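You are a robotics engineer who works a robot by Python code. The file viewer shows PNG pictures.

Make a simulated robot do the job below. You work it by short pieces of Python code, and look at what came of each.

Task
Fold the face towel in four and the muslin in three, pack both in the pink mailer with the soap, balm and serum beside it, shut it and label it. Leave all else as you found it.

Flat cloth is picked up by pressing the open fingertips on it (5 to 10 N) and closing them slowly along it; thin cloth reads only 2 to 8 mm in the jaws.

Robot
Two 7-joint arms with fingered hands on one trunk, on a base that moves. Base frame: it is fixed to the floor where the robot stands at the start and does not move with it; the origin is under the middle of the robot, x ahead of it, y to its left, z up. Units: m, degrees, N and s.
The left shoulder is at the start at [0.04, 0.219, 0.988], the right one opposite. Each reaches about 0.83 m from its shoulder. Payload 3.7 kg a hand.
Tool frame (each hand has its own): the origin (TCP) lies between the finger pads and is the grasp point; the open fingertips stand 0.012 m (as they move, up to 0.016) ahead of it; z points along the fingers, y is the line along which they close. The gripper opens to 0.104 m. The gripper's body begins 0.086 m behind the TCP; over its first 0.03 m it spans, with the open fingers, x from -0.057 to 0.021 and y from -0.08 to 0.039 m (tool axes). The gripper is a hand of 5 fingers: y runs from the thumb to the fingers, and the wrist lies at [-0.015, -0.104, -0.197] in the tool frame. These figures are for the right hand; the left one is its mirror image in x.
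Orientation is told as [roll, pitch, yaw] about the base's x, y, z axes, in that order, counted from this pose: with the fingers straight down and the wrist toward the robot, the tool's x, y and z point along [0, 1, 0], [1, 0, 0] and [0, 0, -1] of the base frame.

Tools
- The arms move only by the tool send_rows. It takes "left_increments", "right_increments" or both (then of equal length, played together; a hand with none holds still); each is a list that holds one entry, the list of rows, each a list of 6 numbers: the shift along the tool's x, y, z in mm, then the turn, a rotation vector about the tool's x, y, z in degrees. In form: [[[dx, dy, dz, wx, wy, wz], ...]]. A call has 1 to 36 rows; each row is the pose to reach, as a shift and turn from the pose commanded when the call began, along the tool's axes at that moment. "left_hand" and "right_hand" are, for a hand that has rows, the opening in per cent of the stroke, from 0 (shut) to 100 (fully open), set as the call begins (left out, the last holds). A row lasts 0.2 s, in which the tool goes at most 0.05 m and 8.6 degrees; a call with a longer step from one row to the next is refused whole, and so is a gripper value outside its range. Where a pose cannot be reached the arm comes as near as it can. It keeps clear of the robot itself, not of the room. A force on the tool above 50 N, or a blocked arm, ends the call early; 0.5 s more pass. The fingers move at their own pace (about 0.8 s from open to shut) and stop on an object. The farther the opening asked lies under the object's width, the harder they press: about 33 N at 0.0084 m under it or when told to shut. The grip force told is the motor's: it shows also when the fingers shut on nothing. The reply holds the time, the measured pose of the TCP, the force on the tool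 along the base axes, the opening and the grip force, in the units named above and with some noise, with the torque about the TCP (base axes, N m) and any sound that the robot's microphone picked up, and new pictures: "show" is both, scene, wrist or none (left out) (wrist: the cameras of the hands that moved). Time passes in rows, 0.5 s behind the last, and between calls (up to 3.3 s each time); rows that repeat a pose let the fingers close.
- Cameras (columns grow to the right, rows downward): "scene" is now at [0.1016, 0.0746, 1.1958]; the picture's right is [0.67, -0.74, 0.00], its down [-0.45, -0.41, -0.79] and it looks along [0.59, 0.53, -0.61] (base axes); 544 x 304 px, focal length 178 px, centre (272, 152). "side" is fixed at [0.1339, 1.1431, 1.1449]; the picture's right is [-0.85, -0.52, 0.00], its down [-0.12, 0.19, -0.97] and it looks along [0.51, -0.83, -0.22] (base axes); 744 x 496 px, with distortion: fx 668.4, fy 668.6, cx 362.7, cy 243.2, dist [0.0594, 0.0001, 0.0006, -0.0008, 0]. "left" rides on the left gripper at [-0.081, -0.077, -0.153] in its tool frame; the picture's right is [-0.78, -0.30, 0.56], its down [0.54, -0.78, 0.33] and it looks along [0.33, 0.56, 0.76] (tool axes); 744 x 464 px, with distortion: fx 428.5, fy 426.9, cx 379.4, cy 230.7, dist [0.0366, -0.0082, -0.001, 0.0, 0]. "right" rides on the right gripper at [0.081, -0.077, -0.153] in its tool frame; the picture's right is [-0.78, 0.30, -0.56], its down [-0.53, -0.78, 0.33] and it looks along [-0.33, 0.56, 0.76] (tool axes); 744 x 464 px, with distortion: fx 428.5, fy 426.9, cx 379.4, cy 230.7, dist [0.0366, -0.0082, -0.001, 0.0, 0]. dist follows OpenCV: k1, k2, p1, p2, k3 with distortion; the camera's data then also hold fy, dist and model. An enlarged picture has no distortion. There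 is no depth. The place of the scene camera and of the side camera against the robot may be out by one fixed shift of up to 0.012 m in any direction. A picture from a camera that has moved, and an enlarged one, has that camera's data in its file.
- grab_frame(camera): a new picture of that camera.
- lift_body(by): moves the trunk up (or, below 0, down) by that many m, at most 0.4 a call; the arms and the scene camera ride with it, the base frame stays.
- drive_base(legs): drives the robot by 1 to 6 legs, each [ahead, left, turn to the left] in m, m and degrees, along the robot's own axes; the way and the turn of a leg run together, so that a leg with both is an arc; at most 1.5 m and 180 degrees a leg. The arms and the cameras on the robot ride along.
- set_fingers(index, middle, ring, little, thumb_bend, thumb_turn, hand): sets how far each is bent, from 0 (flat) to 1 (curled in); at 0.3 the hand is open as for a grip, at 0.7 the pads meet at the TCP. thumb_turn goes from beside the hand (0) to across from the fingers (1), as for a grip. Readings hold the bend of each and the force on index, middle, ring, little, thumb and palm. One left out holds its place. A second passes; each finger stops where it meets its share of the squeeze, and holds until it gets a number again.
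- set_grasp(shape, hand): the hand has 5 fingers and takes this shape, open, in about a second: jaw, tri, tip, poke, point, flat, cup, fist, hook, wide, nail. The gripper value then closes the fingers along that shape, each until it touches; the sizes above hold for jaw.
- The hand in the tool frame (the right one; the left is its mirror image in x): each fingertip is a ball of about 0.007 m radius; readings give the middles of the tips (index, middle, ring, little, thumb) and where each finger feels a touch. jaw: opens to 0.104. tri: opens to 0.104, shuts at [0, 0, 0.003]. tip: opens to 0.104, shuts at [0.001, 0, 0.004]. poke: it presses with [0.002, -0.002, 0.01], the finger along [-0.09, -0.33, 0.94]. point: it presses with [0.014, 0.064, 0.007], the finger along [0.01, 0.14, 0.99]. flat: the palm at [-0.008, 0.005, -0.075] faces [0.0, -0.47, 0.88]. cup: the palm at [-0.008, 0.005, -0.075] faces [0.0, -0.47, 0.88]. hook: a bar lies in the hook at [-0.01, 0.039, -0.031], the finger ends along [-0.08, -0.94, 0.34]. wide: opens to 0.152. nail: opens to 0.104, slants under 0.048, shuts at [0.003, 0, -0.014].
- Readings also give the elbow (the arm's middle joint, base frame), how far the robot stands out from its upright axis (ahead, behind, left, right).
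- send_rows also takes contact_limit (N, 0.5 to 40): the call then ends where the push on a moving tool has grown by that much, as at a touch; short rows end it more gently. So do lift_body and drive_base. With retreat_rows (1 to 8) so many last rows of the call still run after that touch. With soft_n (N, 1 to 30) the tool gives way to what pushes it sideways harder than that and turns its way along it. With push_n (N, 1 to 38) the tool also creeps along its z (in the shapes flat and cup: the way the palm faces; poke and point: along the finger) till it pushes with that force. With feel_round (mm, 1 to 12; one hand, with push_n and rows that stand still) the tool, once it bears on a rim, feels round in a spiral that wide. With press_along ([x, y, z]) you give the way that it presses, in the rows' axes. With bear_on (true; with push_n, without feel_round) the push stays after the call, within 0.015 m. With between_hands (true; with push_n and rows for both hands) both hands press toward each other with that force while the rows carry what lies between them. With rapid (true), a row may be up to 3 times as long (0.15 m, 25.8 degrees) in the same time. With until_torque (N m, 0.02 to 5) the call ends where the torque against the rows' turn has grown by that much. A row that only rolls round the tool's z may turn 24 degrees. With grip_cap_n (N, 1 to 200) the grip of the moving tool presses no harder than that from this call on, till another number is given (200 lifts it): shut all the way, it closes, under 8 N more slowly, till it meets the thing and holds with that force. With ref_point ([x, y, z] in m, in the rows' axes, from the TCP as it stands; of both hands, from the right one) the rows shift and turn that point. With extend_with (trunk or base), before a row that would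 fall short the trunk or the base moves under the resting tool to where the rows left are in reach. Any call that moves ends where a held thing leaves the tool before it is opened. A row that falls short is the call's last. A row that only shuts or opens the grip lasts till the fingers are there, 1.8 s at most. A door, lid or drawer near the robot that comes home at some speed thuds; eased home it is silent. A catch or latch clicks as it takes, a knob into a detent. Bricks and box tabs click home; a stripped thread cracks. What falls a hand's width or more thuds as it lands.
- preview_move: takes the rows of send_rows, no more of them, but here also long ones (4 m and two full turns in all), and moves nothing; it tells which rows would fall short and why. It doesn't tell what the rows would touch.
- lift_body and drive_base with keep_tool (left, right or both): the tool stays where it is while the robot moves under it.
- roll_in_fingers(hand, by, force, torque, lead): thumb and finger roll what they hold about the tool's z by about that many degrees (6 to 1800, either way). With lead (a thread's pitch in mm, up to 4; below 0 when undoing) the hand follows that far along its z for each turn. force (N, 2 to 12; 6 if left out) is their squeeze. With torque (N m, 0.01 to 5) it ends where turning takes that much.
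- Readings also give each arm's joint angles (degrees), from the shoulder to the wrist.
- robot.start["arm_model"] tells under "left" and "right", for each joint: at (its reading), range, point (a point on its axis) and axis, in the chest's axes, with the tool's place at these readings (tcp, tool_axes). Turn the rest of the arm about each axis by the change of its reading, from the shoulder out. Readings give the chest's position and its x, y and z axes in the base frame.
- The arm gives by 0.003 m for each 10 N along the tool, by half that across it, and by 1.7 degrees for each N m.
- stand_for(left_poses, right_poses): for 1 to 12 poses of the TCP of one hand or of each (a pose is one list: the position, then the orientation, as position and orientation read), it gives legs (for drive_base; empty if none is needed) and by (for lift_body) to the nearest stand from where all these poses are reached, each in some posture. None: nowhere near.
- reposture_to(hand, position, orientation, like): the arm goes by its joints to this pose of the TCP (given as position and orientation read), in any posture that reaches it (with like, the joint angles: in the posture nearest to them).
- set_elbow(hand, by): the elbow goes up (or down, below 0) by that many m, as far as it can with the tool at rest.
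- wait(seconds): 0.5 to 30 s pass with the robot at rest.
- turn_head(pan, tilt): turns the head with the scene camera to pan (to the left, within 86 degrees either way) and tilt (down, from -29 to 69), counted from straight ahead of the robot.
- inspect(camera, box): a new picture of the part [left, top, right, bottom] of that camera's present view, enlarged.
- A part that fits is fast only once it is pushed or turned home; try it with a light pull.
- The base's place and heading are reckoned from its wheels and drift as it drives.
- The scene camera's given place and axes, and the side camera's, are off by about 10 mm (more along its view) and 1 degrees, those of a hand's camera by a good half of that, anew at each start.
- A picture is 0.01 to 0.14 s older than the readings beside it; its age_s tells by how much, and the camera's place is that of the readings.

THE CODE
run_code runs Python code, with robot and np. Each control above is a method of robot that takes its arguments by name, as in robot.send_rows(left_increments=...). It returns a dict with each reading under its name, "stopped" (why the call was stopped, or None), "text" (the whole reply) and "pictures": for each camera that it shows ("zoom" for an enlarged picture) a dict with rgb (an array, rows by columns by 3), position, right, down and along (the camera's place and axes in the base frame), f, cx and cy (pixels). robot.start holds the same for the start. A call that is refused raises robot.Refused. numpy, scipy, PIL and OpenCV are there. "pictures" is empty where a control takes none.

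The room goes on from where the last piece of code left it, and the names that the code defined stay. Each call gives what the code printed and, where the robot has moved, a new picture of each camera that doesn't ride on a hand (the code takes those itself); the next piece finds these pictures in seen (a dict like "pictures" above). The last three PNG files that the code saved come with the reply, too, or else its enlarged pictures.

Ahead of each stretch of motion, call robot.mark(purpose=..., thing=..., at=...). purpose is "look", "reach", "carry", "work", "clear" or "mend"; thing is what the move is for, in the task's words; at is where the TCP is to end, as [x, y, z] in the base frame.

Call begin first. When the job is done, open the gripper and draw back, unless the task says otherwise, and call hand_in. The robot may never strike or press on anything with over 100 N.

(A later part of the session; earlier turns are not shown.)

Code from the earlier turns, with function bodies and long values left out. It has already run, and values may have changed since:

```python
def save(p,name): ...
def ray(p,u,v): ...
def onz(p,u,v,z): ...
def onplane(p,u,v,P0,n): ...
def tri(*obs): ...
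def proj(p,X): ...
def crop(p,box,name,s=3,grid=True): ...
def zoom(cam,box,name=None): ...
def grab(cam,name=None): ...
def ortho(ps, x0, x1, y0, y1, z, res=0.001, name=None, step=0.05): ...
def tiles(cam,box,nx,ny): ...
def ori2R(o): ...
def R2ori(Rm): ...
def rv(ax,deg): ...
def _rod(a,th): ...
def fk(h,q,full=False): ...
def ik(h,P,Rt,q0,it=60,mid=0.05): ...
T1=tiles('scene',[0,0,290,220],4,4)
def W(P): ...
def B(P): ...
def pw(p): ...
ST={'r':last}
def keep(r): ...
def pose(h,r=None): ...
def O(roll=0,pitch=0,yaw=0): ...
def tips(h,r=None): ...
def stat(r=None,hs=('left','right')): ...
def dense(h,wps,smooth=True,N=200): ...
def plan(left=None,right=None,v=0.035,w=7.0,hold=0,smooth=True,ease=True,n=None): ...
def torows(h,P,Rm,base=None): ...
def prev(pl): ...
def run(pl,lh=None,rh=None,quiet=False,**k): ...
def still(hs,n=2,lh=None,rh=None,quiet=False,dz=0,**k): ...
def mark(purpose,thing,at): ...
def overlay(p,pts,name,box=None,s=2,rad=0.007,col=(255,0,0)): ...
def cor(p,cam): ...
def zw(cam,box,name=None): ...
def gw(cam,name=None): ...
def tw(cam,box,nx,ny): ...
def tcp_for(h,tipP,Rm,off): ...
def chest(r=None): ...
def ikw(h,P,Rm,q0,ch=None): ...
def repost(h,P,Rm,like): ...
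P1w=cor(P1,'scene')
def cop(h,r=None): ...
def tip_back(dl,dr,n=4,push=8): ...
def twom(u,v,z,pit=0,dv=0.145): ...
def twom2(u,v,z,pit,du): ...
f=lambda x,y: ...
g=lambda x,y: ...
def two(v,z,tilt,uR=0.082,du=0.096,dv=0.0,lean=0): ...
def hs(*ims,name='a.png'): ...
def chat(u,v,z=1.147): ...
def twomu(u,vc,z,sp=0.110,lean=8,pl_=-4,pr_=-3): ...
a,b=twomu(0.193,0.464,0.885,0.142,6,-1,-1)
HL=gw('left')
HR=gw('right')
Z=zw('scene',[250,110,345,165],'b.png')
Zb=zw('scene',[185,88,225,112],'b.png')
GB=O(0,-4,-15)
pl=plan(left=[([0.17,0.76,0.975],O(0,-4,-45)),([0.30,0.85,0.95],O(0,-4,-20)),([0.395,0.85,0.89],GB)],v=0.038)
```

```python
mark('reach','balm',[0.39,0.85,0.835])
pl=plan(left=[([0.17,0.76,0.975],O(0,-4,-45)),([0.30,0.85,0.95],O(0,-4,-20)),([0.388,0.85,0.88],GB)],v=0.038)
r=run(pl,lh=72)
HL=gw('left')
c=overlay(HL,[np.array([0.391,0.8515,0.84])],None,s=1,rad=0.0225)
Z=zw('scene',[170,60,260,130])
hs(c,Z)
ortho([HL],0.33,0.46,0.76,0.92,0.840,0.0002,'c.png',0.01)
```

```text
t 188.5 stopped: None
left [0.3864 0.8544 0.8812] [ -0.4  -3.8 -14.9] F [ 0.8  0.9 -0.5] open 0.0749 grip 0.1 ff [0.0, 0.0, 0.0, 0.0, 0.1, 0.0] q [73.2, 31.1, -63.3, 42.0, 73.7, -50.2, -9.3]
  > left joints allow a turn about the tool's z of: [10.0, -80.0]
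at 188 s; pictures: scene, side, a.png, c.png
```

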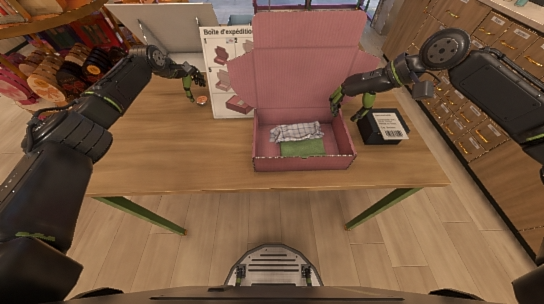

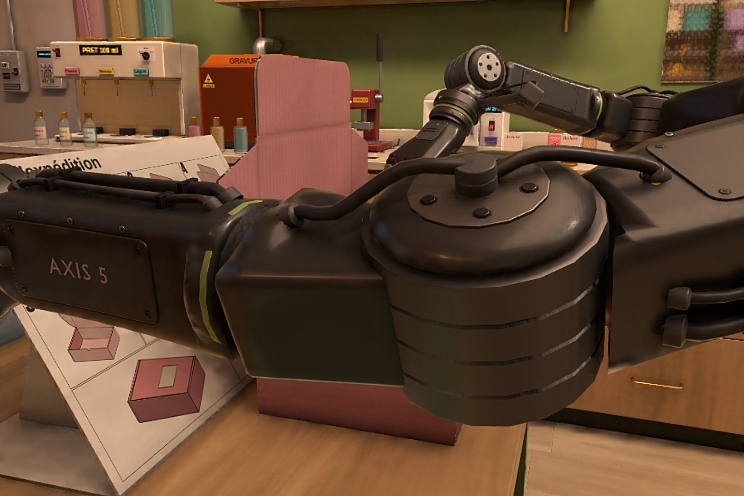

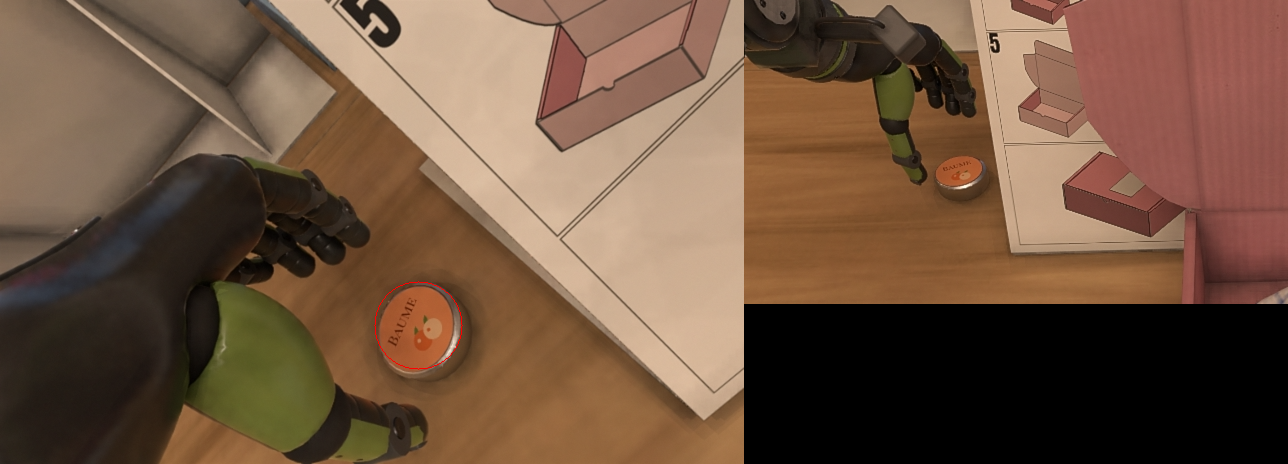

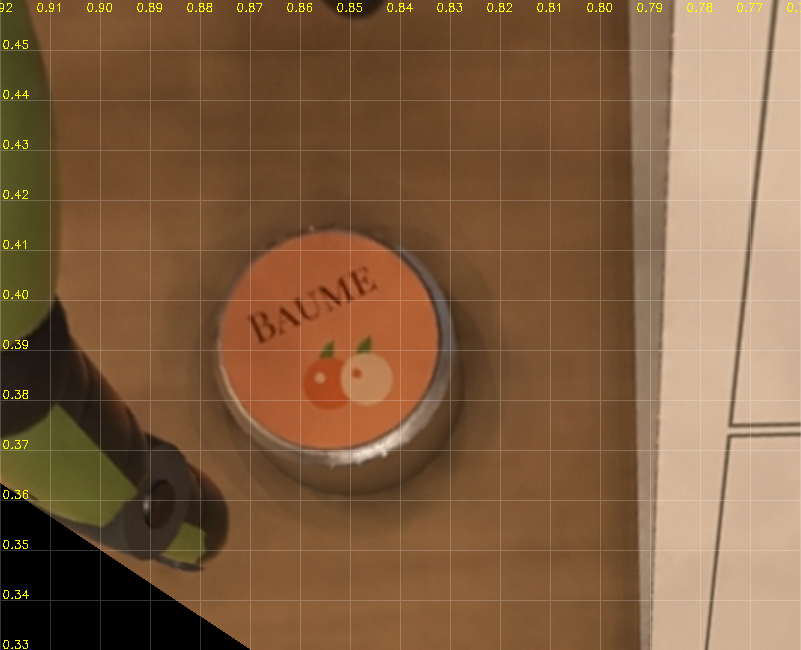

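```python
GB=O(0,-1.5,-15)
r=run(plan(left=[([0.392,0.852,0.8355],GB)],v=0.015))
mark('carry','balm',[0.12,0.495,0.86])
r=still(('left',),n=3,lh=0,grip_cap_n=12)
print(r['left_fingertips'])
r=run(plan(left=[([0.385,0.854,0.875],O(0,-4,-15))],v=0.02))
HL=gw('left','a.png')
```

```text
t 190.5 stopped: None
left [0.3936 0.8491 0.8365] [  0.2  -2.1 -14.9] F [ 0.8 -0.3 -0.1] open 0.0749 grip 0.1 ff [0.1, 0.0, 0.0, 0.0, 0.0, 0.0] q [72.0, 23.8, -61.9, 28.4, 75.2, -46.8, -17.7]
  > left joints allow a turn about the tool's z of: [0.0, -60.0]
t 192.6 stopped: None
left [0.3935 0.8494 0.836 ] [  0.3  -2.1 -14.9] F [-0.4 -0.2 -0.3] open 0.0404 grip 11.8 ff [7.2, 4.4, 0.1, 0.0, 11.6, 0.0] q [72.0, 23.8, -61.8, 28.3, 75.2, -46.8, -17.7]
  > left_mean force: [0.13, 0.08, 0.11]
  > left_touch: [[-0.0053, 0.0228, 0.0036], [0.0092, 0.0217, 0.0045], -, -, [0.0001, -0.0262, 0.0032]]
  > right_mean force: [0.02, -0.08, -0.1]
  > left joints allow a turn about the tool's z of: [0.0, -60.0]
[[-0.0065, 0.0258, 0.003], [0.0107, 0.026, 0.0042], [0.0278, 0.0192, -0.0002], [0.0416, 0.0212, -0.0119], [-0.0003, -0.032, 0.0033]]
t 193.9 stopped: None
left [0.3847 0.8513 0.8747] [ -0.2  -3.7 -14.9] F [ 0.3  0.5 -0.8] open 0.0402 grip 11.6 ff [7.1, 4.6, 0.0, 0.0, 11.6, 0.0] q [73.3, 31.4, -65.5, 42.6, 74.7, -49.2, -8.4]
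  > left_touch: [[-0.0047, 0.0222, 0.004], [0.008, 0.021, 0.0041], -, -, [-0.0001, -0.026, 0.0027]]
  > left joints allow a turn about the tool's z of: [10.0, -80.0]
at 194 s; pictures: scene, side, a.png
```

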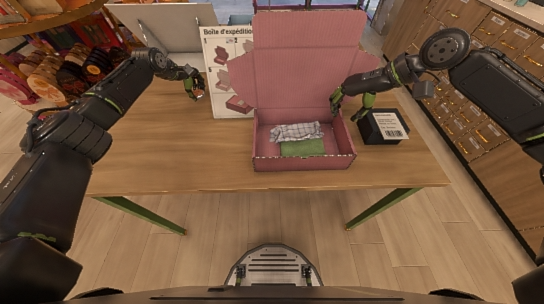

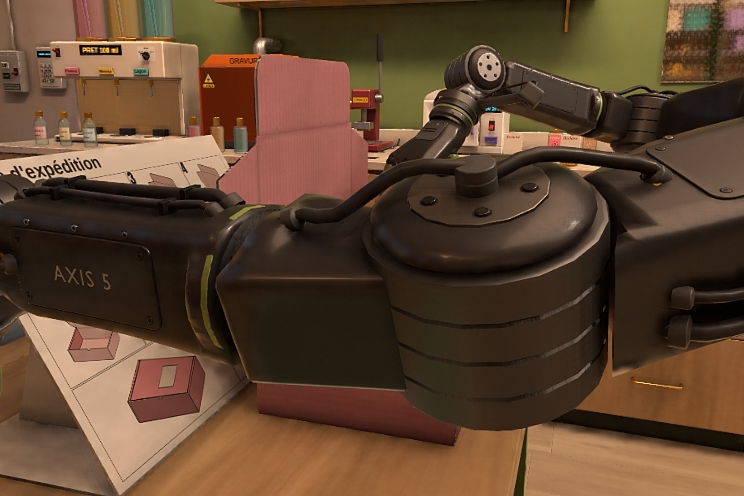

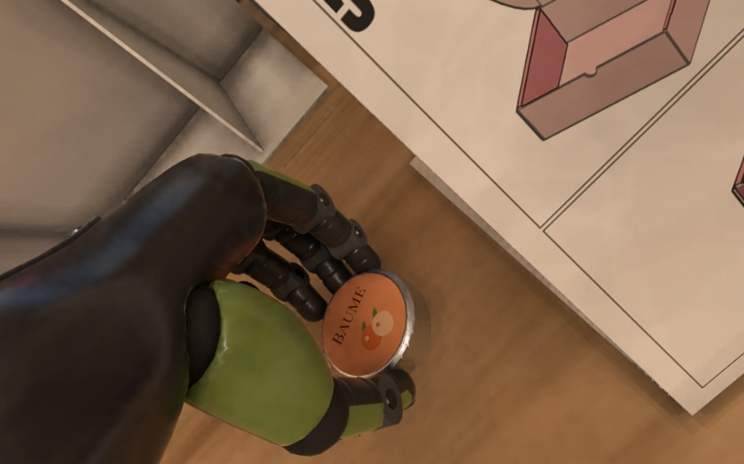

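```python
GP=O(0,-1.5,-85)
pl=plan(left=[([0.27,0.85,0.935],O(0,-3,-25)),([0.15,0.72,0.965],O(0,-2,-55)),([0.124,0.52,0.945],GP),([0.123,0.492,0.90],GP),([0.123,0.490,0.857],GP)],
        right=[([0.135,0.30,0.99],O(0,-3,60)),([0.12,0.24,1.0],O(0,-3,50)),([0.115,0.19,1.0],O(0,-3,42)),([0.115,0.18,1.0],O(0,-3,40)),([0.115,0.175,1.0],O(0,-3,40))],v=0.032)
rp=prev(pl)
if 'every row is in reach' in rp['text']:
    r=run(pl)
    HL=gw('left');Z=zw('scene',[235,95,365,180]);hs(HL,Z)
```

```text
26 rows: every row is in reach
left fingertips at the last pose, as now bent (base frame): [[0.46, 0.475, 0.852], [0.476, 0.48, 0.853], [0.49, 0.492, 0.856], [0.504, 0.494, 0.868], [0.449, 0.532, 0.852]]
right fingertips at the last pose, as now bent (base frame): [[0.525, 0.212, 0.997], [0.539, 0.201, 0.997], [0.552, 0.191, 1.001], [0.564, 0.182, 1.013], [0.5, 0.17, 0.995]]
t 200.0 stopped: None
left [0.1223 0.4925 0.856 ] [  0.1  -1.4 -84.9] F [ 0.3 -0.7  1. ] open 0.0393 grip 12.3 ff [7.4, 4.8, 0.0, 0.0, 11.6, 0.0] q [66.1, 20.1, -74.9, 89.8, 81.0, -59.4, -22.1]
right [0.1142 0.1744 0.998 ] [ 0.  -3.3 39.9] F [1.3 0.7 1.1] open 0.0354 grip 0.1 ff [0.0, 0.1, 0.0, 0.0, 0.0, 0.0] q [64.5, 83.8, -54.1, 102.6, 105.5, -63.6, -24.8]
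  > left_touch: [[-0.0053, 0.0221, 0.0047], [0.0092, 0.0226, 0.0036], -, -, [0.0, -0.0265, 0.0029]]
  > left joints allow a turn about the tool's z of: [120.0, -190.0]
  > right joints allow a turn about the tool's z of: [190.0, -150.0]
at 200 s; pictures: scene, side, a.png
```

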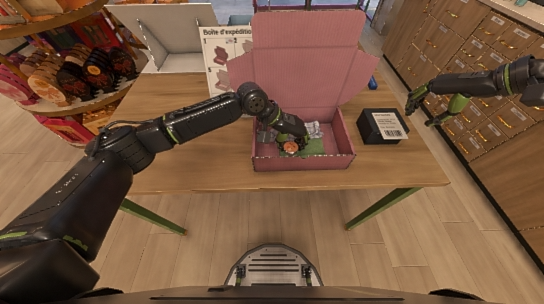

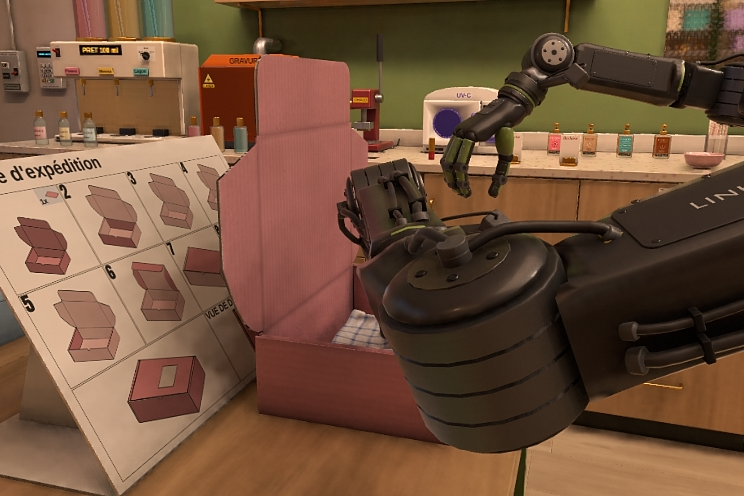

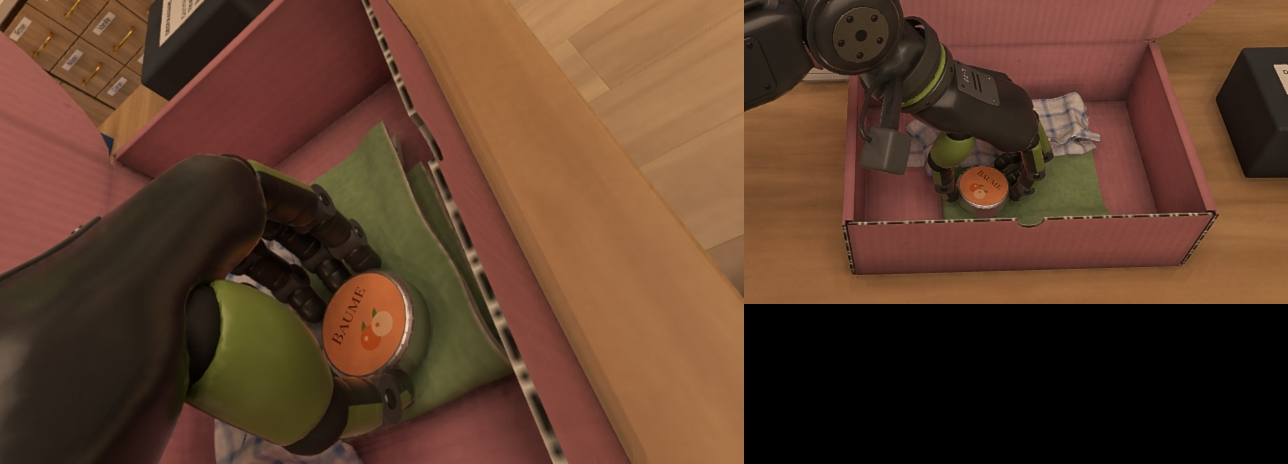

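```python
r=run(plan(left=[([0.123,0.491,0.853],GP)],n=2),quiet=True)
mark('clear','balm',[0.09,0.60,0.99])
r=still(('left',),n=2,lh=60)
r=run(plan(left=[([0.122,0.493,0.92],GP),([0.09,0.60,0.99],O(0,0,-60))],v=0.035))
HR=gw('right');Z=zw('scene',[235,95,365,180]);hs(HR,Z)
T1w=[cor(t,'scene') for t in T1]
ortho([P1w]+T1w,0.12,0.66,-0.03,0.33,0.848,0.0005,'c.png',0.02)
```

```text
t 202.0 stopped: None
left [0.122  0.4902 0.8541] [  0.1  -1.4 -84.9] F [-0.6  0.3 -0.9] open 0.0622 grip 0.0 ff [0.0, 0.0, 0.0, 0.1, 0.1, 0.0] q [65.9, 19.7, -75.0, 89.4, 80.7, -59.2, -22.1]
  > left_mean force: [-0.18, -0.05, 0.91]
  > right_mean force: [-0.15, -0.13, -0.23]
  > left joints allow a turn about the tool's z of: [110.0, -190.0]
t 204.4 stopped: None
left [0.0936 0.6001 0.9881] [  0.1  -0.3 -60.1] F [ 0.1  0.2 -0.1] open 0.0622 grip 0.0 ff [0.1, 0.0, 0.1, 0.1, 0.0, 0.0] q [76.7, 40.3, -66.5, 117.0, 78.1, -71.4, 14.5]
  > left joints allow a turn about the tool's z of: [180.0, -180.0]
at 204 s; pictures: scene, side, a.png, c.png
```

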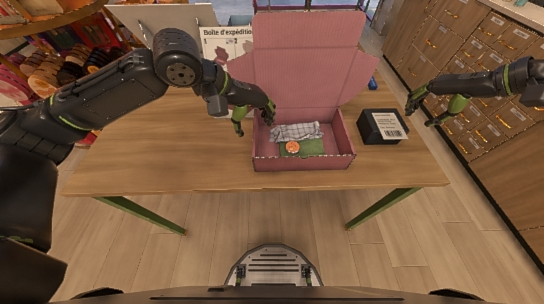

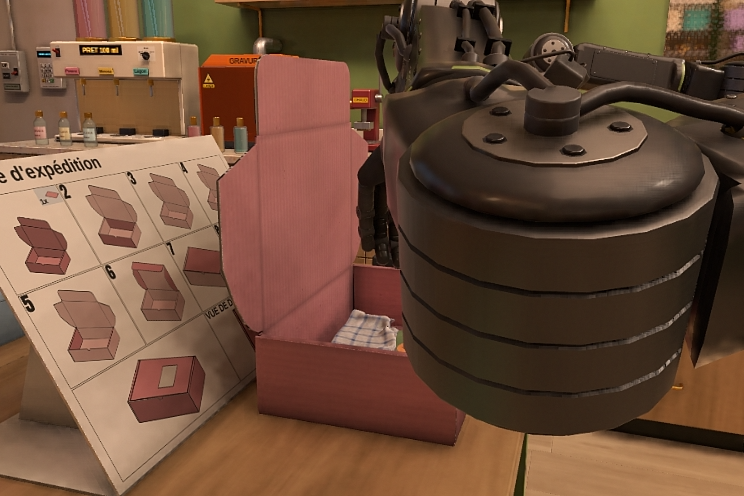

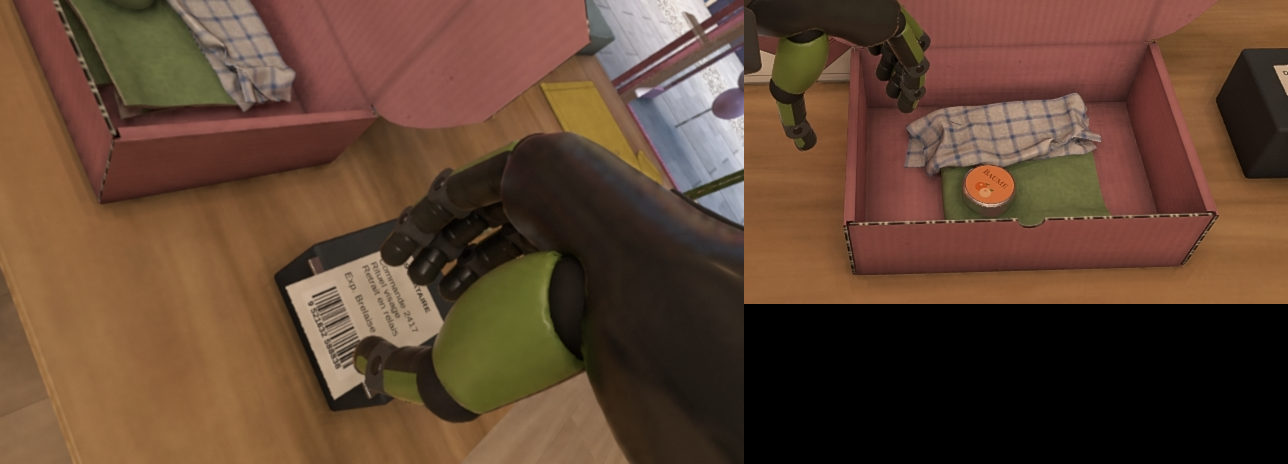

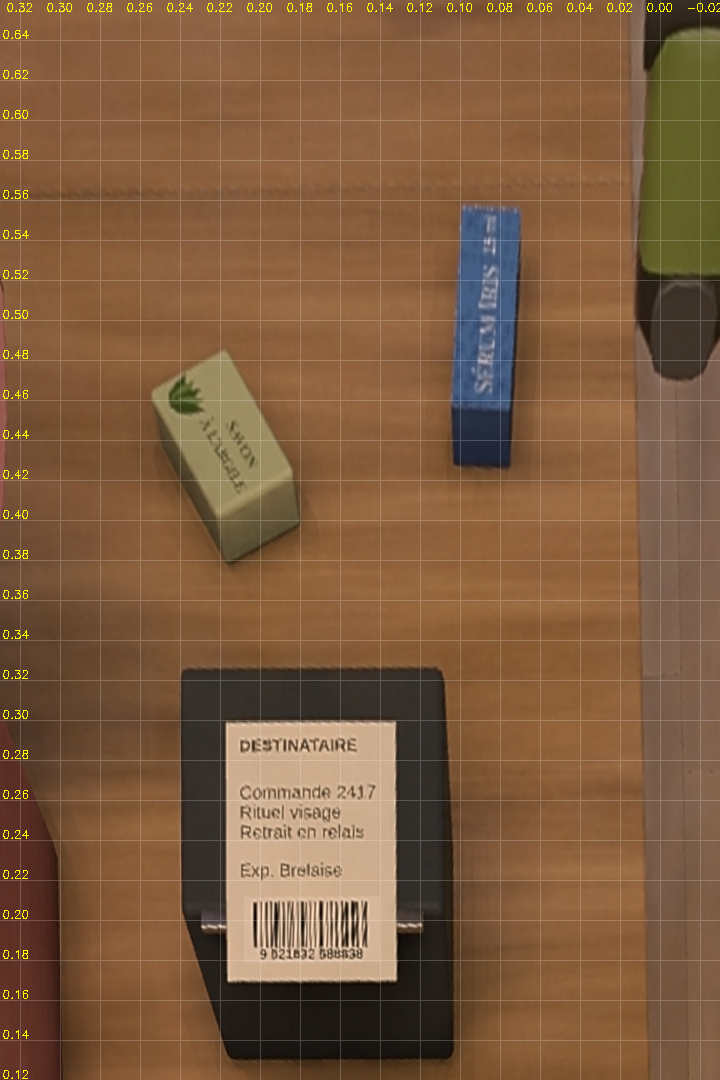

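```python
qr0=ST['r']['right_joint angles']
for bu,bv in((-0.225,0.32),(-0.235,0.38)):
    print(bu,bv)
    for n,P,Rm in(('soap',[0.444,0.218,0.835],O(0,-1,30)),('soap up',[0.40,0.18,0.96],O(0,-1,30)),('mid',[0.13,0.25,0.99],O(0,-1,30)),('soap in',[0.138,0.42,0.857],O(0,-1,15)),('soap in hi',[0.138,0.42,0.96],O(0,-1,25)),('serum',[0.505,0.087,0.836],O(0,-3,-3)),('serum up',[0.48,0.087,0.93],O(0,-8,-3)),('serum floor',[0.145,0.563,0.84],O(0,-3,5)),('serum floor hi',[0.145,0.56,0.95],O(0,-3,15)),('serum muslin',[0.195,0.47,0.865],O(0,-3,90))):
        q,e,a,pts=ikw('right',P,Rm,qr0,chat(bu,bv));print(n,np.round(q),round(e,3),round(a,1),np.round(pts[3],2))
```

```text
-0.225 0.32
soap [ 68.  19. -67.  55.  63. -52.   2.] 0.0 0.0 [0.1  0.01 1.04]
soap up [ 76.  33. -65.  78.  67. -67.  11.] 0.0 0.0 [ 0.08 -0.06  1.09]
mid [ 82.  43. -72. 140.  61. -86.  64.] 0.0 0.0 [ 0.06 -0.1   1.12]
soap in [ 63.   4. -87. 113.  27. -99.  84.] 0.0 0.0 [0.1  0.09 1.01]
soap in hi [ 86.   7. -85. 118.  50. -92.  83.] 0.0 0.0 [0.13 0.08 1.13]
serum [ 71.  19. -66.  39.  48. -49.  26.] 0.0 0.0 [0.11 0.01 1.05]
serum up [ 73.  31. -65.  65.  44. -61.  38.] 0.0 0.0 [ 0.09 -0.05  1.08]
serum floor [ 60. -22. -89.  77.  20. -97.  88.] 0.022 2.0 [0.06 0.24 1.  ]
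serum floor hi [ 85. -21. -87.  86.  45. -94.  88.] 0.0 0.0 [0.1  0.23 1.12]
serum muslin [ 66.   6. -76.  84.  78. -60. -20.] 0.0 0.0 [0.11 0.08 1.02]
-0.235 0.38
soap [ 68.  24. -65.  52.  69. -52.  -8.] 0.0 0.0 [0.08 0.05 1.04]
soap up [ 75.  37. -63.  74.  72. -66.   2.] 0.0 0.0 [ 0.06 -0.02  1.09]
mid [ 76.  56. -65. 141.  66. -81.  52.] 0.0 0.0 [-0.01 -0.1   1.11]
soap in [ 62.  16. -85. 121.  27. -97.  80.] 0.0 0.0 [0.08 0.09 1.  ]
soap in hi [ 84.  19. -83. 126.  51. -91.  78.] 0.0 0.0 [0.11 0.08 1.12]
serum [ 73.  19. -63.  26.  57. -45.  11.] 0.0 0.0 [0.1  0.07 1.06]
serum up [ 74.  34. -63.  59.  50. -56.  28.] 0.0 0.0 [ 0.07 -0.    1.08]
serum floor [  60.  -13.  -87.   91.   20. -101.   88.] 0.0 0.0 [0.07 0.25 0.99]
serum floor hi [ 85. -10. -87.  99.  45. -96.  90.] 0.0 0.0 [0.11 0.23 1.12]
serum muslin [ 65.  16. -73.  90.  81. -61. -24.] 0.0 0.0 [0.09 0.09 1.02]
at 204 s; pictures: none, as the robot has not moved
```

```python
mark('reach','soap',[0.215,-0.01,1.0])
pl=plan(left=[([0.03,0.80,1.0],O(0,0,-45)),([-0.03,0.93,1.0],O(0,0,-35))],v=0.04)
rp=prev(pl)
if 'every row is in reach' in rp['text']:
    r=run(pl,quiet=True)
    r=keep(robot.drive_base(legs=[[0.098,-0.183,0.0]]))
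    stat(r);print(r['robot x, y, heading'],chest()[0])
    T4=tw('scene',[200,40,420,210],4,3)
    P4=cor(r['pictures']['scene'],'scene')
    ortho([P4]+T4,0.0,0.62,-0.03,0.65,0.847,0.0007,'c.png',0.05)
```

```text
12 rows: every row is in reach
left fingertips at the last pose, as now bent (base frame): [[0.25, 0.878, 0.997], [0.257, 0.894, 0.997], [0.263, 0.909, 1.001], [0.27, 0.923, 1.013], [0.181, 0.914, 0.999]]
t 210.0 stopped: None
left [0.0669 0.7449 1.0035] [  0.1   0.3 -35.4] F [-0.4  0.2  0.2] open 0.0622 grip 0.0 ff [0.0, 0.0, 0.0, 0.0, 0.0, 0.1] q [72.5, 113.2, -66.1, 129.7, 112.1, -56.6, -20.3]
right [ 0.2063 -0.0097  0.9998] [-0.1 -3.3 39.6] F [-0.1  0.   0.3] open 0.0354 grip 0.2 ff [0.0, 0.0, 0.1, 0.1, 0.0, 0.1] q [64.3, 83.9, -54.2, 102.4, 105.7, -63.4, -25.1]
[0.1268, 0.3134, 11.3] [-0.238   0.3736  1.1485]
at 210 s; pictures: scene, side, c.png
```

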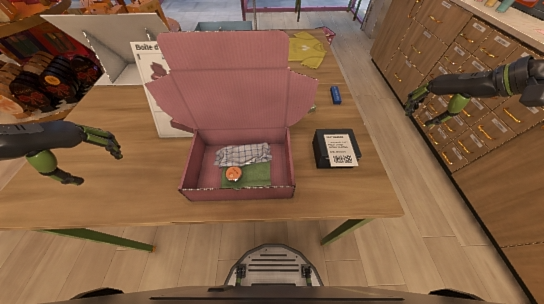

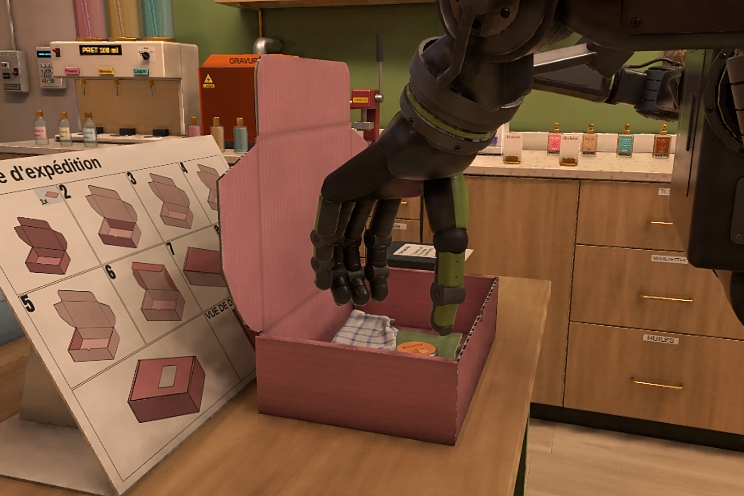

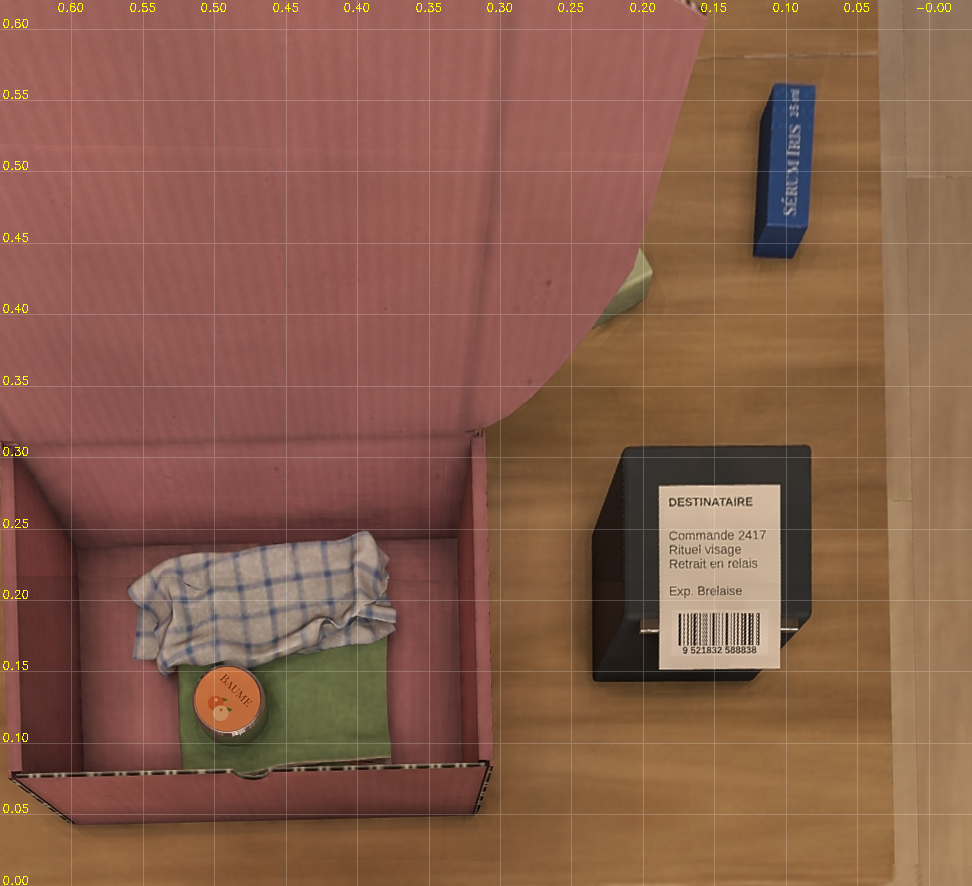

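```python
GS=O(0,-1,30)
mark('reach','soap',[0.45,0.226,0.835])
pl=plan(right=[([0.35,0.11,0.975],O(0,-2,33)),([0.43,0.185,0.93],GS),([0.447,0.22,0.885],GS)],v=0.035)
rp=prev(pl)
if 'every row is in reach' in rp['text']:
    r=run(pl,rh=97)
    HR=gw('right','a.png')
    ortho([HR],0.37,0.52,0.14,0.30,0.845,0.00025,'c.png',0.01)
```

```text
15 rows: every row is in reach
right fingertips at the last pose, as now bent (base frame): [[0.846, 0.324, 0.881], [0.857, 0.311, 0.881], [0.869, 0.299, 0.885], [0.88, 0.289, 0.897], [0.814, 0.286, 0.881]]
t 214.1 stopped: None
right [0.4453 0.2214 0.8864] [-0.2 -1.  30.1] F [ 0.5 -0.2 -0.2] open 0.0946 grip 0.1 ff [0.1, 0.0, 0.1, 0.0, 0.0, 0.0] q [72.9, 23.0, -65.3, 53.2, 70.4, -56.3, -6.1]
  > right joints allow a turn about the tool's z of: [90.0, -30.0]
at 214 s; pictures: scene, side, a.png, c.png
```

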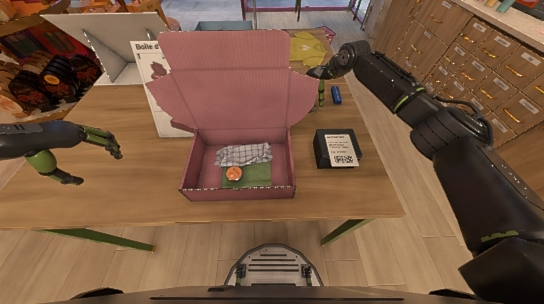

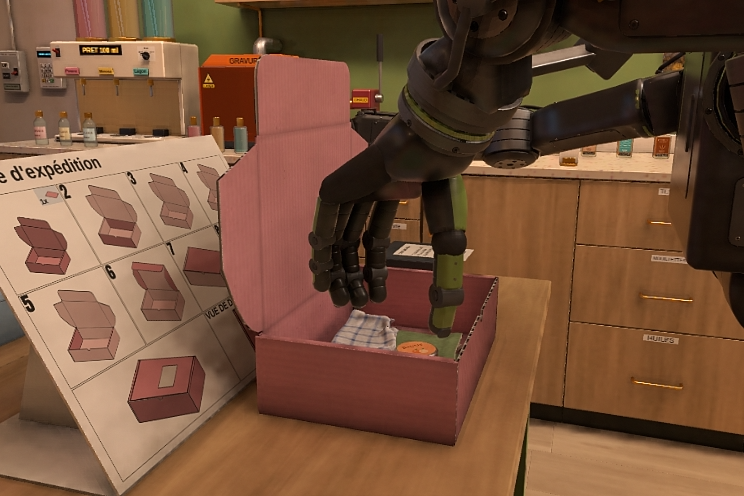

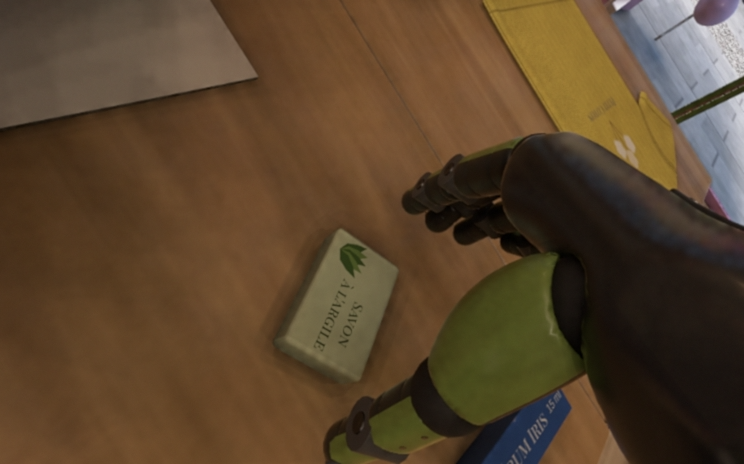

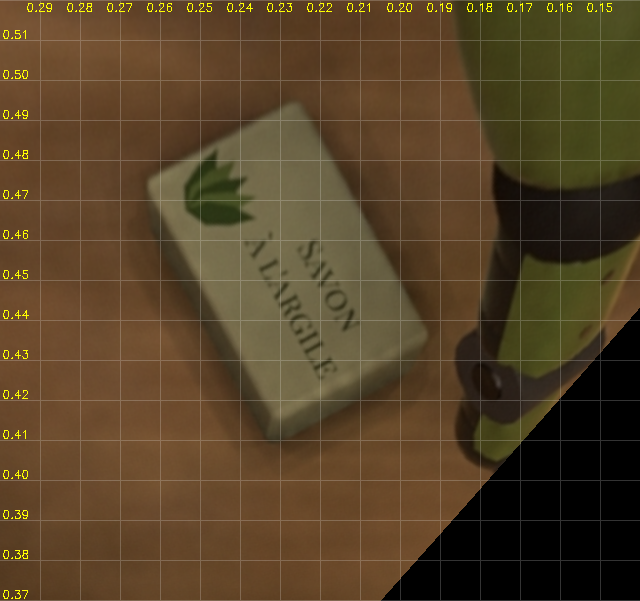

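```python
GS=O(0,-0.5,28.5)
r=run(plan(right=[([0.453,0.229,0.86],GS),([0.454,0.230,0.8355],GS)],v=0.015))
mark('carry','soap',[0.138,0.42,0.857])
r=still(('right',),n=3,rh=0,grip_cap_n=12)
print(r['right_fingertips'])
if r['right_opening']>0.05:
    GI=O(0,-1,12)
    pl=plan(right=[([0.445,0.205,0.89],GS),([0.385,0.135,0.965],O(0,-1,30)),([0.20,0.145,0.985],O(0,-1,32)),([0.145,0.27,0.985],O(0,-1,28)),([0.138,0.41,0.955],O(0,-1,17))],v=0.038)
    rp=prev(pl)
    if 'every row is in reach' in rp['text']:
        r=run(pl)
HR=gw('right');Z=zw('scene',[170,100,320,210]);hs(HR,Z)
```

```text
t 217.8 stopped: None
right [0.4561 0.2278 0.8329] [ 0.1 -0.3 28.6] F [-0.5 -0.2  0.1] open 0.0946 grip 0.1 ff [0.1, 0.0, 0.0, 0.0, 0.1, 0.0] q [69.6, 17.7, -65.1, 43.7, 69.3, -50.9, -9.1]
  > right joints allow a turn about the tool's z of: [80.0, -20.0]
t 219.7 stopped: None
right [0.4563 0.2275 0.8331] [ 0.1 -0.4 28.6] F [ 0.5 -0.3 -0.4] open 0.0667 grip 12.1 ff [6.7, 3.0, 1.5, 0.0, 11.2, 0.1] q [69.7, 17.7, -65.1, 43.7, 69.2, -50.9, -9.1]
  > left_mean force: [-0.03, 0.14, -0.02]
  > right_mean force: [0.05, -0.09, 0.06]
  > right_touch: [[0.006, 0.0373, 0.0035], [-0.0114, 0.0368, 0.0046], [-0.0241, 0.0368, -0.0002], -, [0.0003, -0.0359, 0.0029]]
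  > right joints allow a turn about the tool's z of: [80.0, -20.0]
[[0.0049, 0.0415, 0.0034], [-0.011, 0.042, 0.0049], [-0.0273, 0.0415, -0.0001], [-0.0407, 0.035, -0.0104], [0.0, -0.0403, 0.0036]]
24 rows: every row is in reach
right fingertips at the last pose, as now bent (base frame): [[0.523, 0.451, 0.952], [0.532, 0.437, 0.952], [0.539, 0.422, 0.956], [0.54, 0.407, 0.966], [0.455, 0.407, 0.952]]
t 224.9 stopped: None
right [0.1366 0.4107 0.9559] [-0.1 -1.  16.9] F [-0.4  0.7 -0.2] open 0.0673 grip 11.5 ff [6.3, 3.3, 2.6, 0.0, 11.6, 0.0] q [75.8, 15.2, -77.0, 125.3, 44.8, -102.0, 80.6]
  > right_touch: [[0.0065, 0.0368, 0.0038], [-0.0105, 0.0367, 0.004], [-0.0242, 0.0376, 0.0006], -, [0.0005, -0.0349, 0.003]]
  > right joints allow a turn about the tool's z of: [90.0, -240.0]
at 225 s; pictures: scene, side, a.png
```

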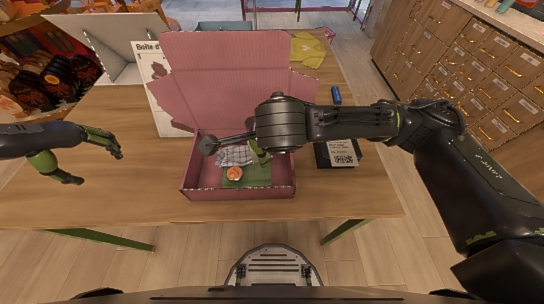

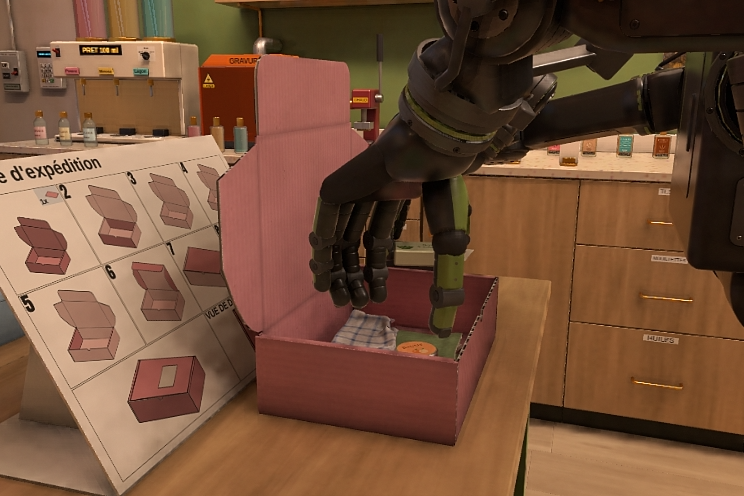

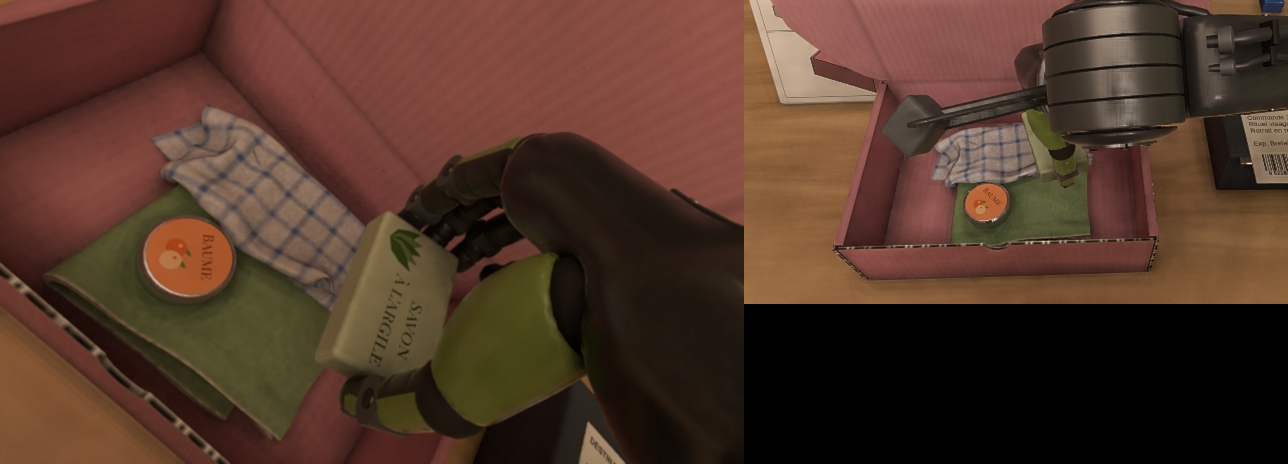

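```python
GI=O(0,-0.5,12)
r=run(plan(right=[([0.138,0.428,0.90],GI),([0.138,0.430,0.854],GI)],v=0.02))
mark('clear','soap',[0.138,0.42,0.96])
r=still(('right',),n=2,rh=77)
r=run(plan(right=[([0.139,0.428,0.91],GI),([0.135,0.38,0.965],O(0,-2,15))],v=0.03))
HR=gw('right');Z=zw('scene',[170,100,320,210]);hs(HR,Z)
```

```text
t 227.2 stopped: None
right [0.1403 0.4316 0.8539] [ 0.4 -0.8 11.9] F [ 0.8 -0.4  1.8] open 0.0672 grip 11.9 ff [6.5, 3.2, 2.6, 0.1, 11.5, 0.1] q [66.5, 12.3, -89.1, 117.5, 29.5, -95.7, 86.9]
  > right_touch: [[0.0065, 0.0373, 0.0035], [-0.0101, 0.0376, 0.004], [-0.0235, 0.0371, 0.0004], -, [-0.0002, -0.0347, 0.003]]
  > right joints allow a turn about the tool's z of: [90.0, -240.0]
t 228.2 stopped: None
right [0.1408 0.4305 0.8536] [ 0.3 -0.8 11.9] F [-0.4  0.2 -0.4] open 0.0768 grip 0.2 ff [0.1, 0.0, 0.1, 0.1, 0.0, 0.0] q [66.5, 12.3, -89.1, 117.5, 29.6, -95.7, 86.9]
  > left_mean force: [0.2, 0.07, 0.03]
  > right_mean force: [0.02, -0.49, 1.18]
  > right joints allow a turn about the tool's z of: [90.0, -240.0]
t 230.6 stopped: None
right [0.1355 0.3791 0.9662] [-0.3 -1.7 15.3] F [-1.3 -0.1  1.7] open 0.0771 grip 0.1 ff [0.0, 0.0, 0.0, 0.0, 0.0, 0.0] q [79.2, 20.8, -77.8, 130.1, 47.9, -101.4, 83.2]
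  > right joints allow a turn about the tool's z of: [90.0, -240.0]
at 231 s; pictures: scene, side, a.png
```

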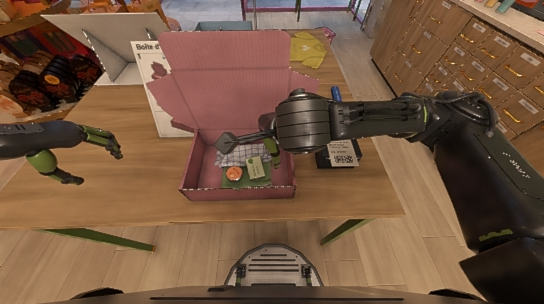

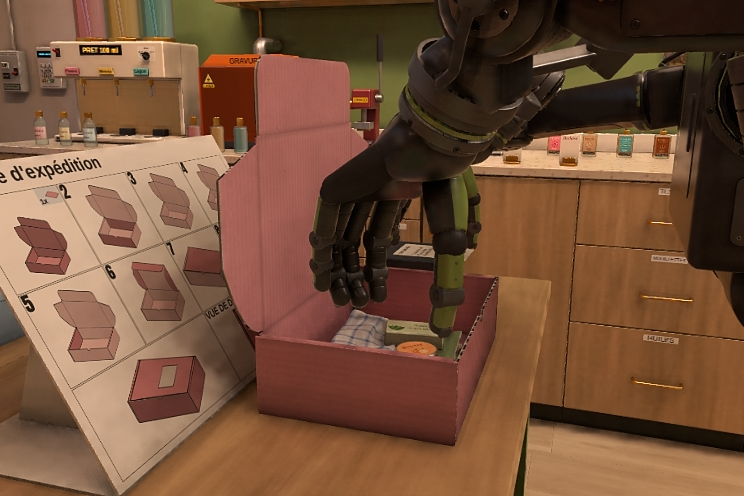

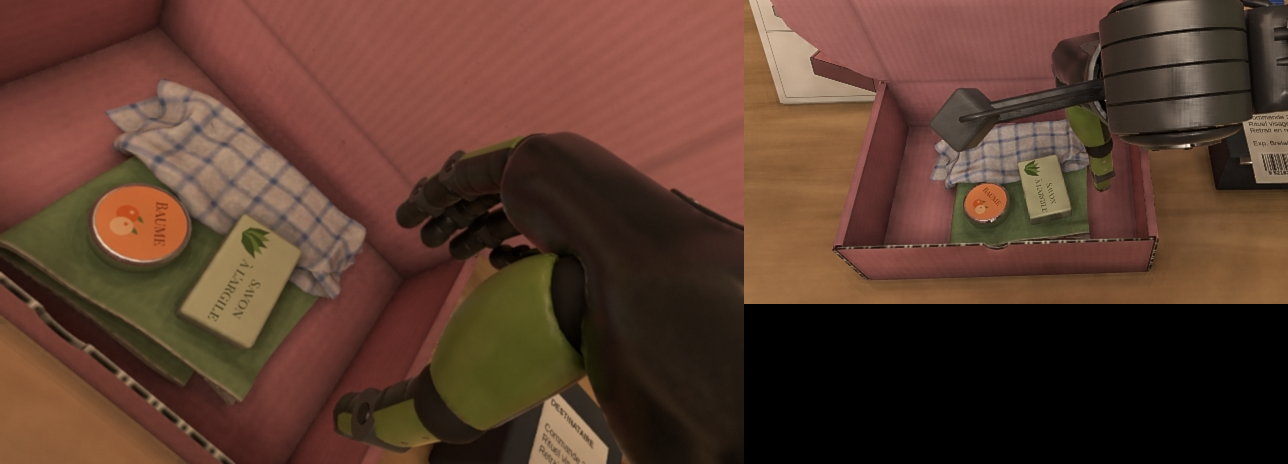

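```python
GE=O(0,-3,-3)
mark('reach','serum',[0.512,0.097,0.838])
pl=plan(right=[([0.145,0.20,0.985],O(0,-3,12)),([0.27,0.095,0.98],O(0,-4,3)),([0.43,0.092,0.94],O(0,-4,-3)),([0.503,0.096,0.89],GE)],v=0.04)
rp=prev(pl)
if 'every row is in reach' in rp['text']:
    r=run(pl,rh=100)
    r=keep(robot.set_grasp(shape='wide',hand='right'));stat(r,('right',));print(r['right_fingertips'])
    HR=gw('right','a.png')
    ortho([HR],0.43,0.59,0.03,0.17,0.850,0.00025,'c.png',0.01)
```

```text
21 rows: every row is in reach
right fingertips at the last pose, as now bent (base frame): [[0.956, 0.207, 0.887], [0.958, 0.19, 0.886], [0.962, 0.174, 0.89], [0.961, 0.159, 0.904], [0.863, 0.187, 0.882]]
t 235.3 stopped: None
right [0.5    0.0973 0.8893] [ 0.5 -2.8 -3.2] F [-0.  -0.1  0.5] open 0.1026 grip 0.1 ff [0.1, 0.1, 0.1, 0.0, 0.1, 0.0] q [77.3, 22.1, -68.7, 35.9, 58.7, -51.3, 18.3]
  > right joints allow a turn about the tool's z of: [40.0, -20.0]
t 236.2 stopped: None
right [0.5001 0.0969 0.8888] [ 0.3 -2.8 -3.3] F [ 0.2 -0.6  0.4] open 0.1515 grip 0.1 ff [0.0, 0.0, 0.0, 0.1, 0.1, 0.1] q [77.2, 22.1, -68.7, 35.8, 58.6, -51.2, 18.3]
[[0.0057, 0.082, -0.0138], [-0.0106, 0.0818, -0.0129], [-0.0285, 0.0818, -0.0152], [-0.0449, 0.0767, -0.036], [0.0004, -0.0827, -0.0142]]
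at 236 s; pictures: scene, side, a.png, c.png
```

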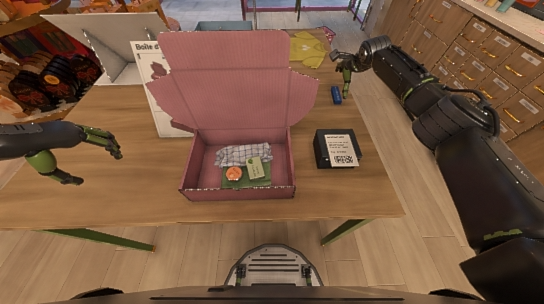

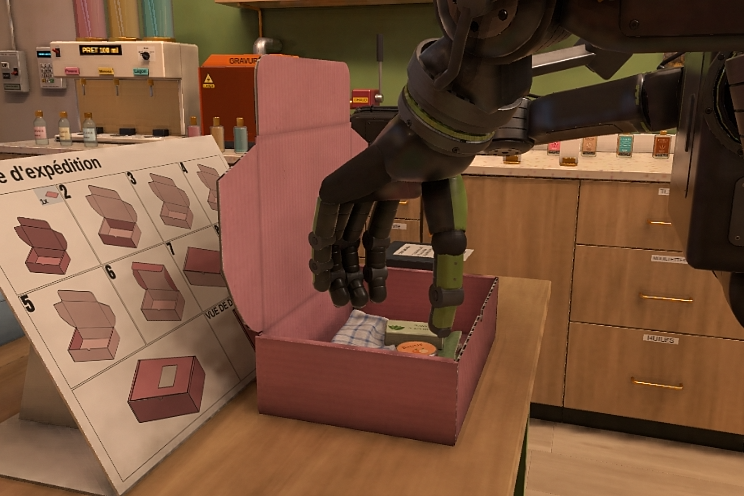

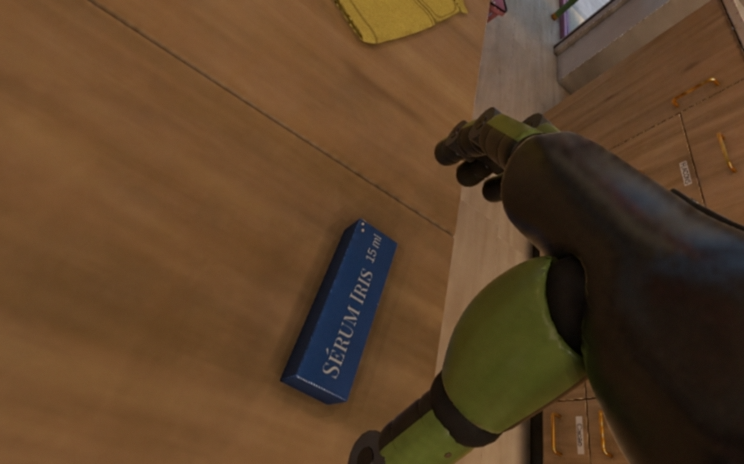

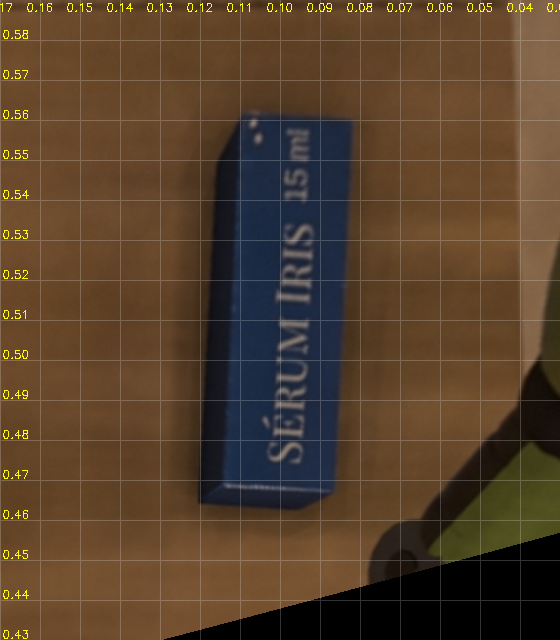

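```python
GE=O(0,-3,-2.5)
pl=plan(right=[([0.510,0.100,0.862],GE),([0.512,0.1005,0.8385],GE)],v=0.015)
rp=prev(pl)
if 'every row is in reach' in rp['text']:
    r=run(pl,rh=84)
    mark('carry','serum',[0.142,0.562,0.842])
    r=still(('right',),n=3,rh=0,grip_cap_n=10)
    print(r['right_fingertips'])
    r=run(plan(right=[([0.50,0.099,0.885],O(0,-4,-2.5))],v=0.02))
    HR=gw('right','a.png')
```

```text
6 rows: every row is in reach
right fingertips at the last pose, as now bent (base frame): [[1.0, 0.219, 0.856], [1.003, 0.203, 0.854], [1.006, 0.186, 0.857], [1.001, 0.168, 0.878], [0.839, 0.186, 0.848]]
t 239.1 stopped: None
right [0.5125 0.1013 0.837 ] [-0.2 -3.1 -2.2] F [-0.9  0.1 -0.2] open 0.1277 grip 0.0 ff [0.0, 0.0, 0.1, 0.0, 0.0, 0.0] q [74.1, 8.4, -32.9, 11.5, 34.3, -43.5, -0.8]
  > right joints allow a turn about the tool's z of: [10.0, 0.0]
t 242.0 stopped: None
right [0.5119 0.1007 0.8374] [-0.2 -3.  -2.2] F [ 1.  -0.2  1.9] open 0.0945 grip 10.4 ff [7.1, 5.3, 0.2, 0.0, 12.7, 0.1] q [74.2, 8.4, -32.9, 11.4, 34.4, -43.7, -0.9]
  > left_mean force: [0.12, 0.04, 0.01]
  > right_mean force: [0.06, -0.08, 0.15]
  > right_touch: [[0.0059, 0.0402, 0.0038], [-0.0117, 0.0411, 0.0037], -, -, [0.0016, -0.0596, -0.0048]]
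  > right joints allow a turn about the tool's z of: [10.0, 0.0]
[[0.0059, 0.0455, 0.0032], [-0.0113, 0.0448, 0.0043], [-0.028, 0.0373, 0.0005], [-0.0428, 0.059, -0.0214], [0.0015, -0.0646, -0.0014]]
t 243.7 stopped: None
right [0.503  0.0984 0.8839] [-0.1 -4.1 -2.6] F [-0.5 -1.2 -0.7] open 0.0985 grip 9.8 ff [6.4, 4.7, 0.2, 0.0, 11.1, 0.1] q [68.0, 16.0, -33.6, 36.8, 31.3, -57.1, 9.0]
  > right_touch: [[0.007, 0.0395, 0.0042], [-0.0104, 0.0393, 0.0038], -, -, [0.0009, -0.061, -0.0048]]
  > right joints allow a turn about the tool's z of: [40.0, -20.0]
at 244 s; pictures: scene, side, a.png
```

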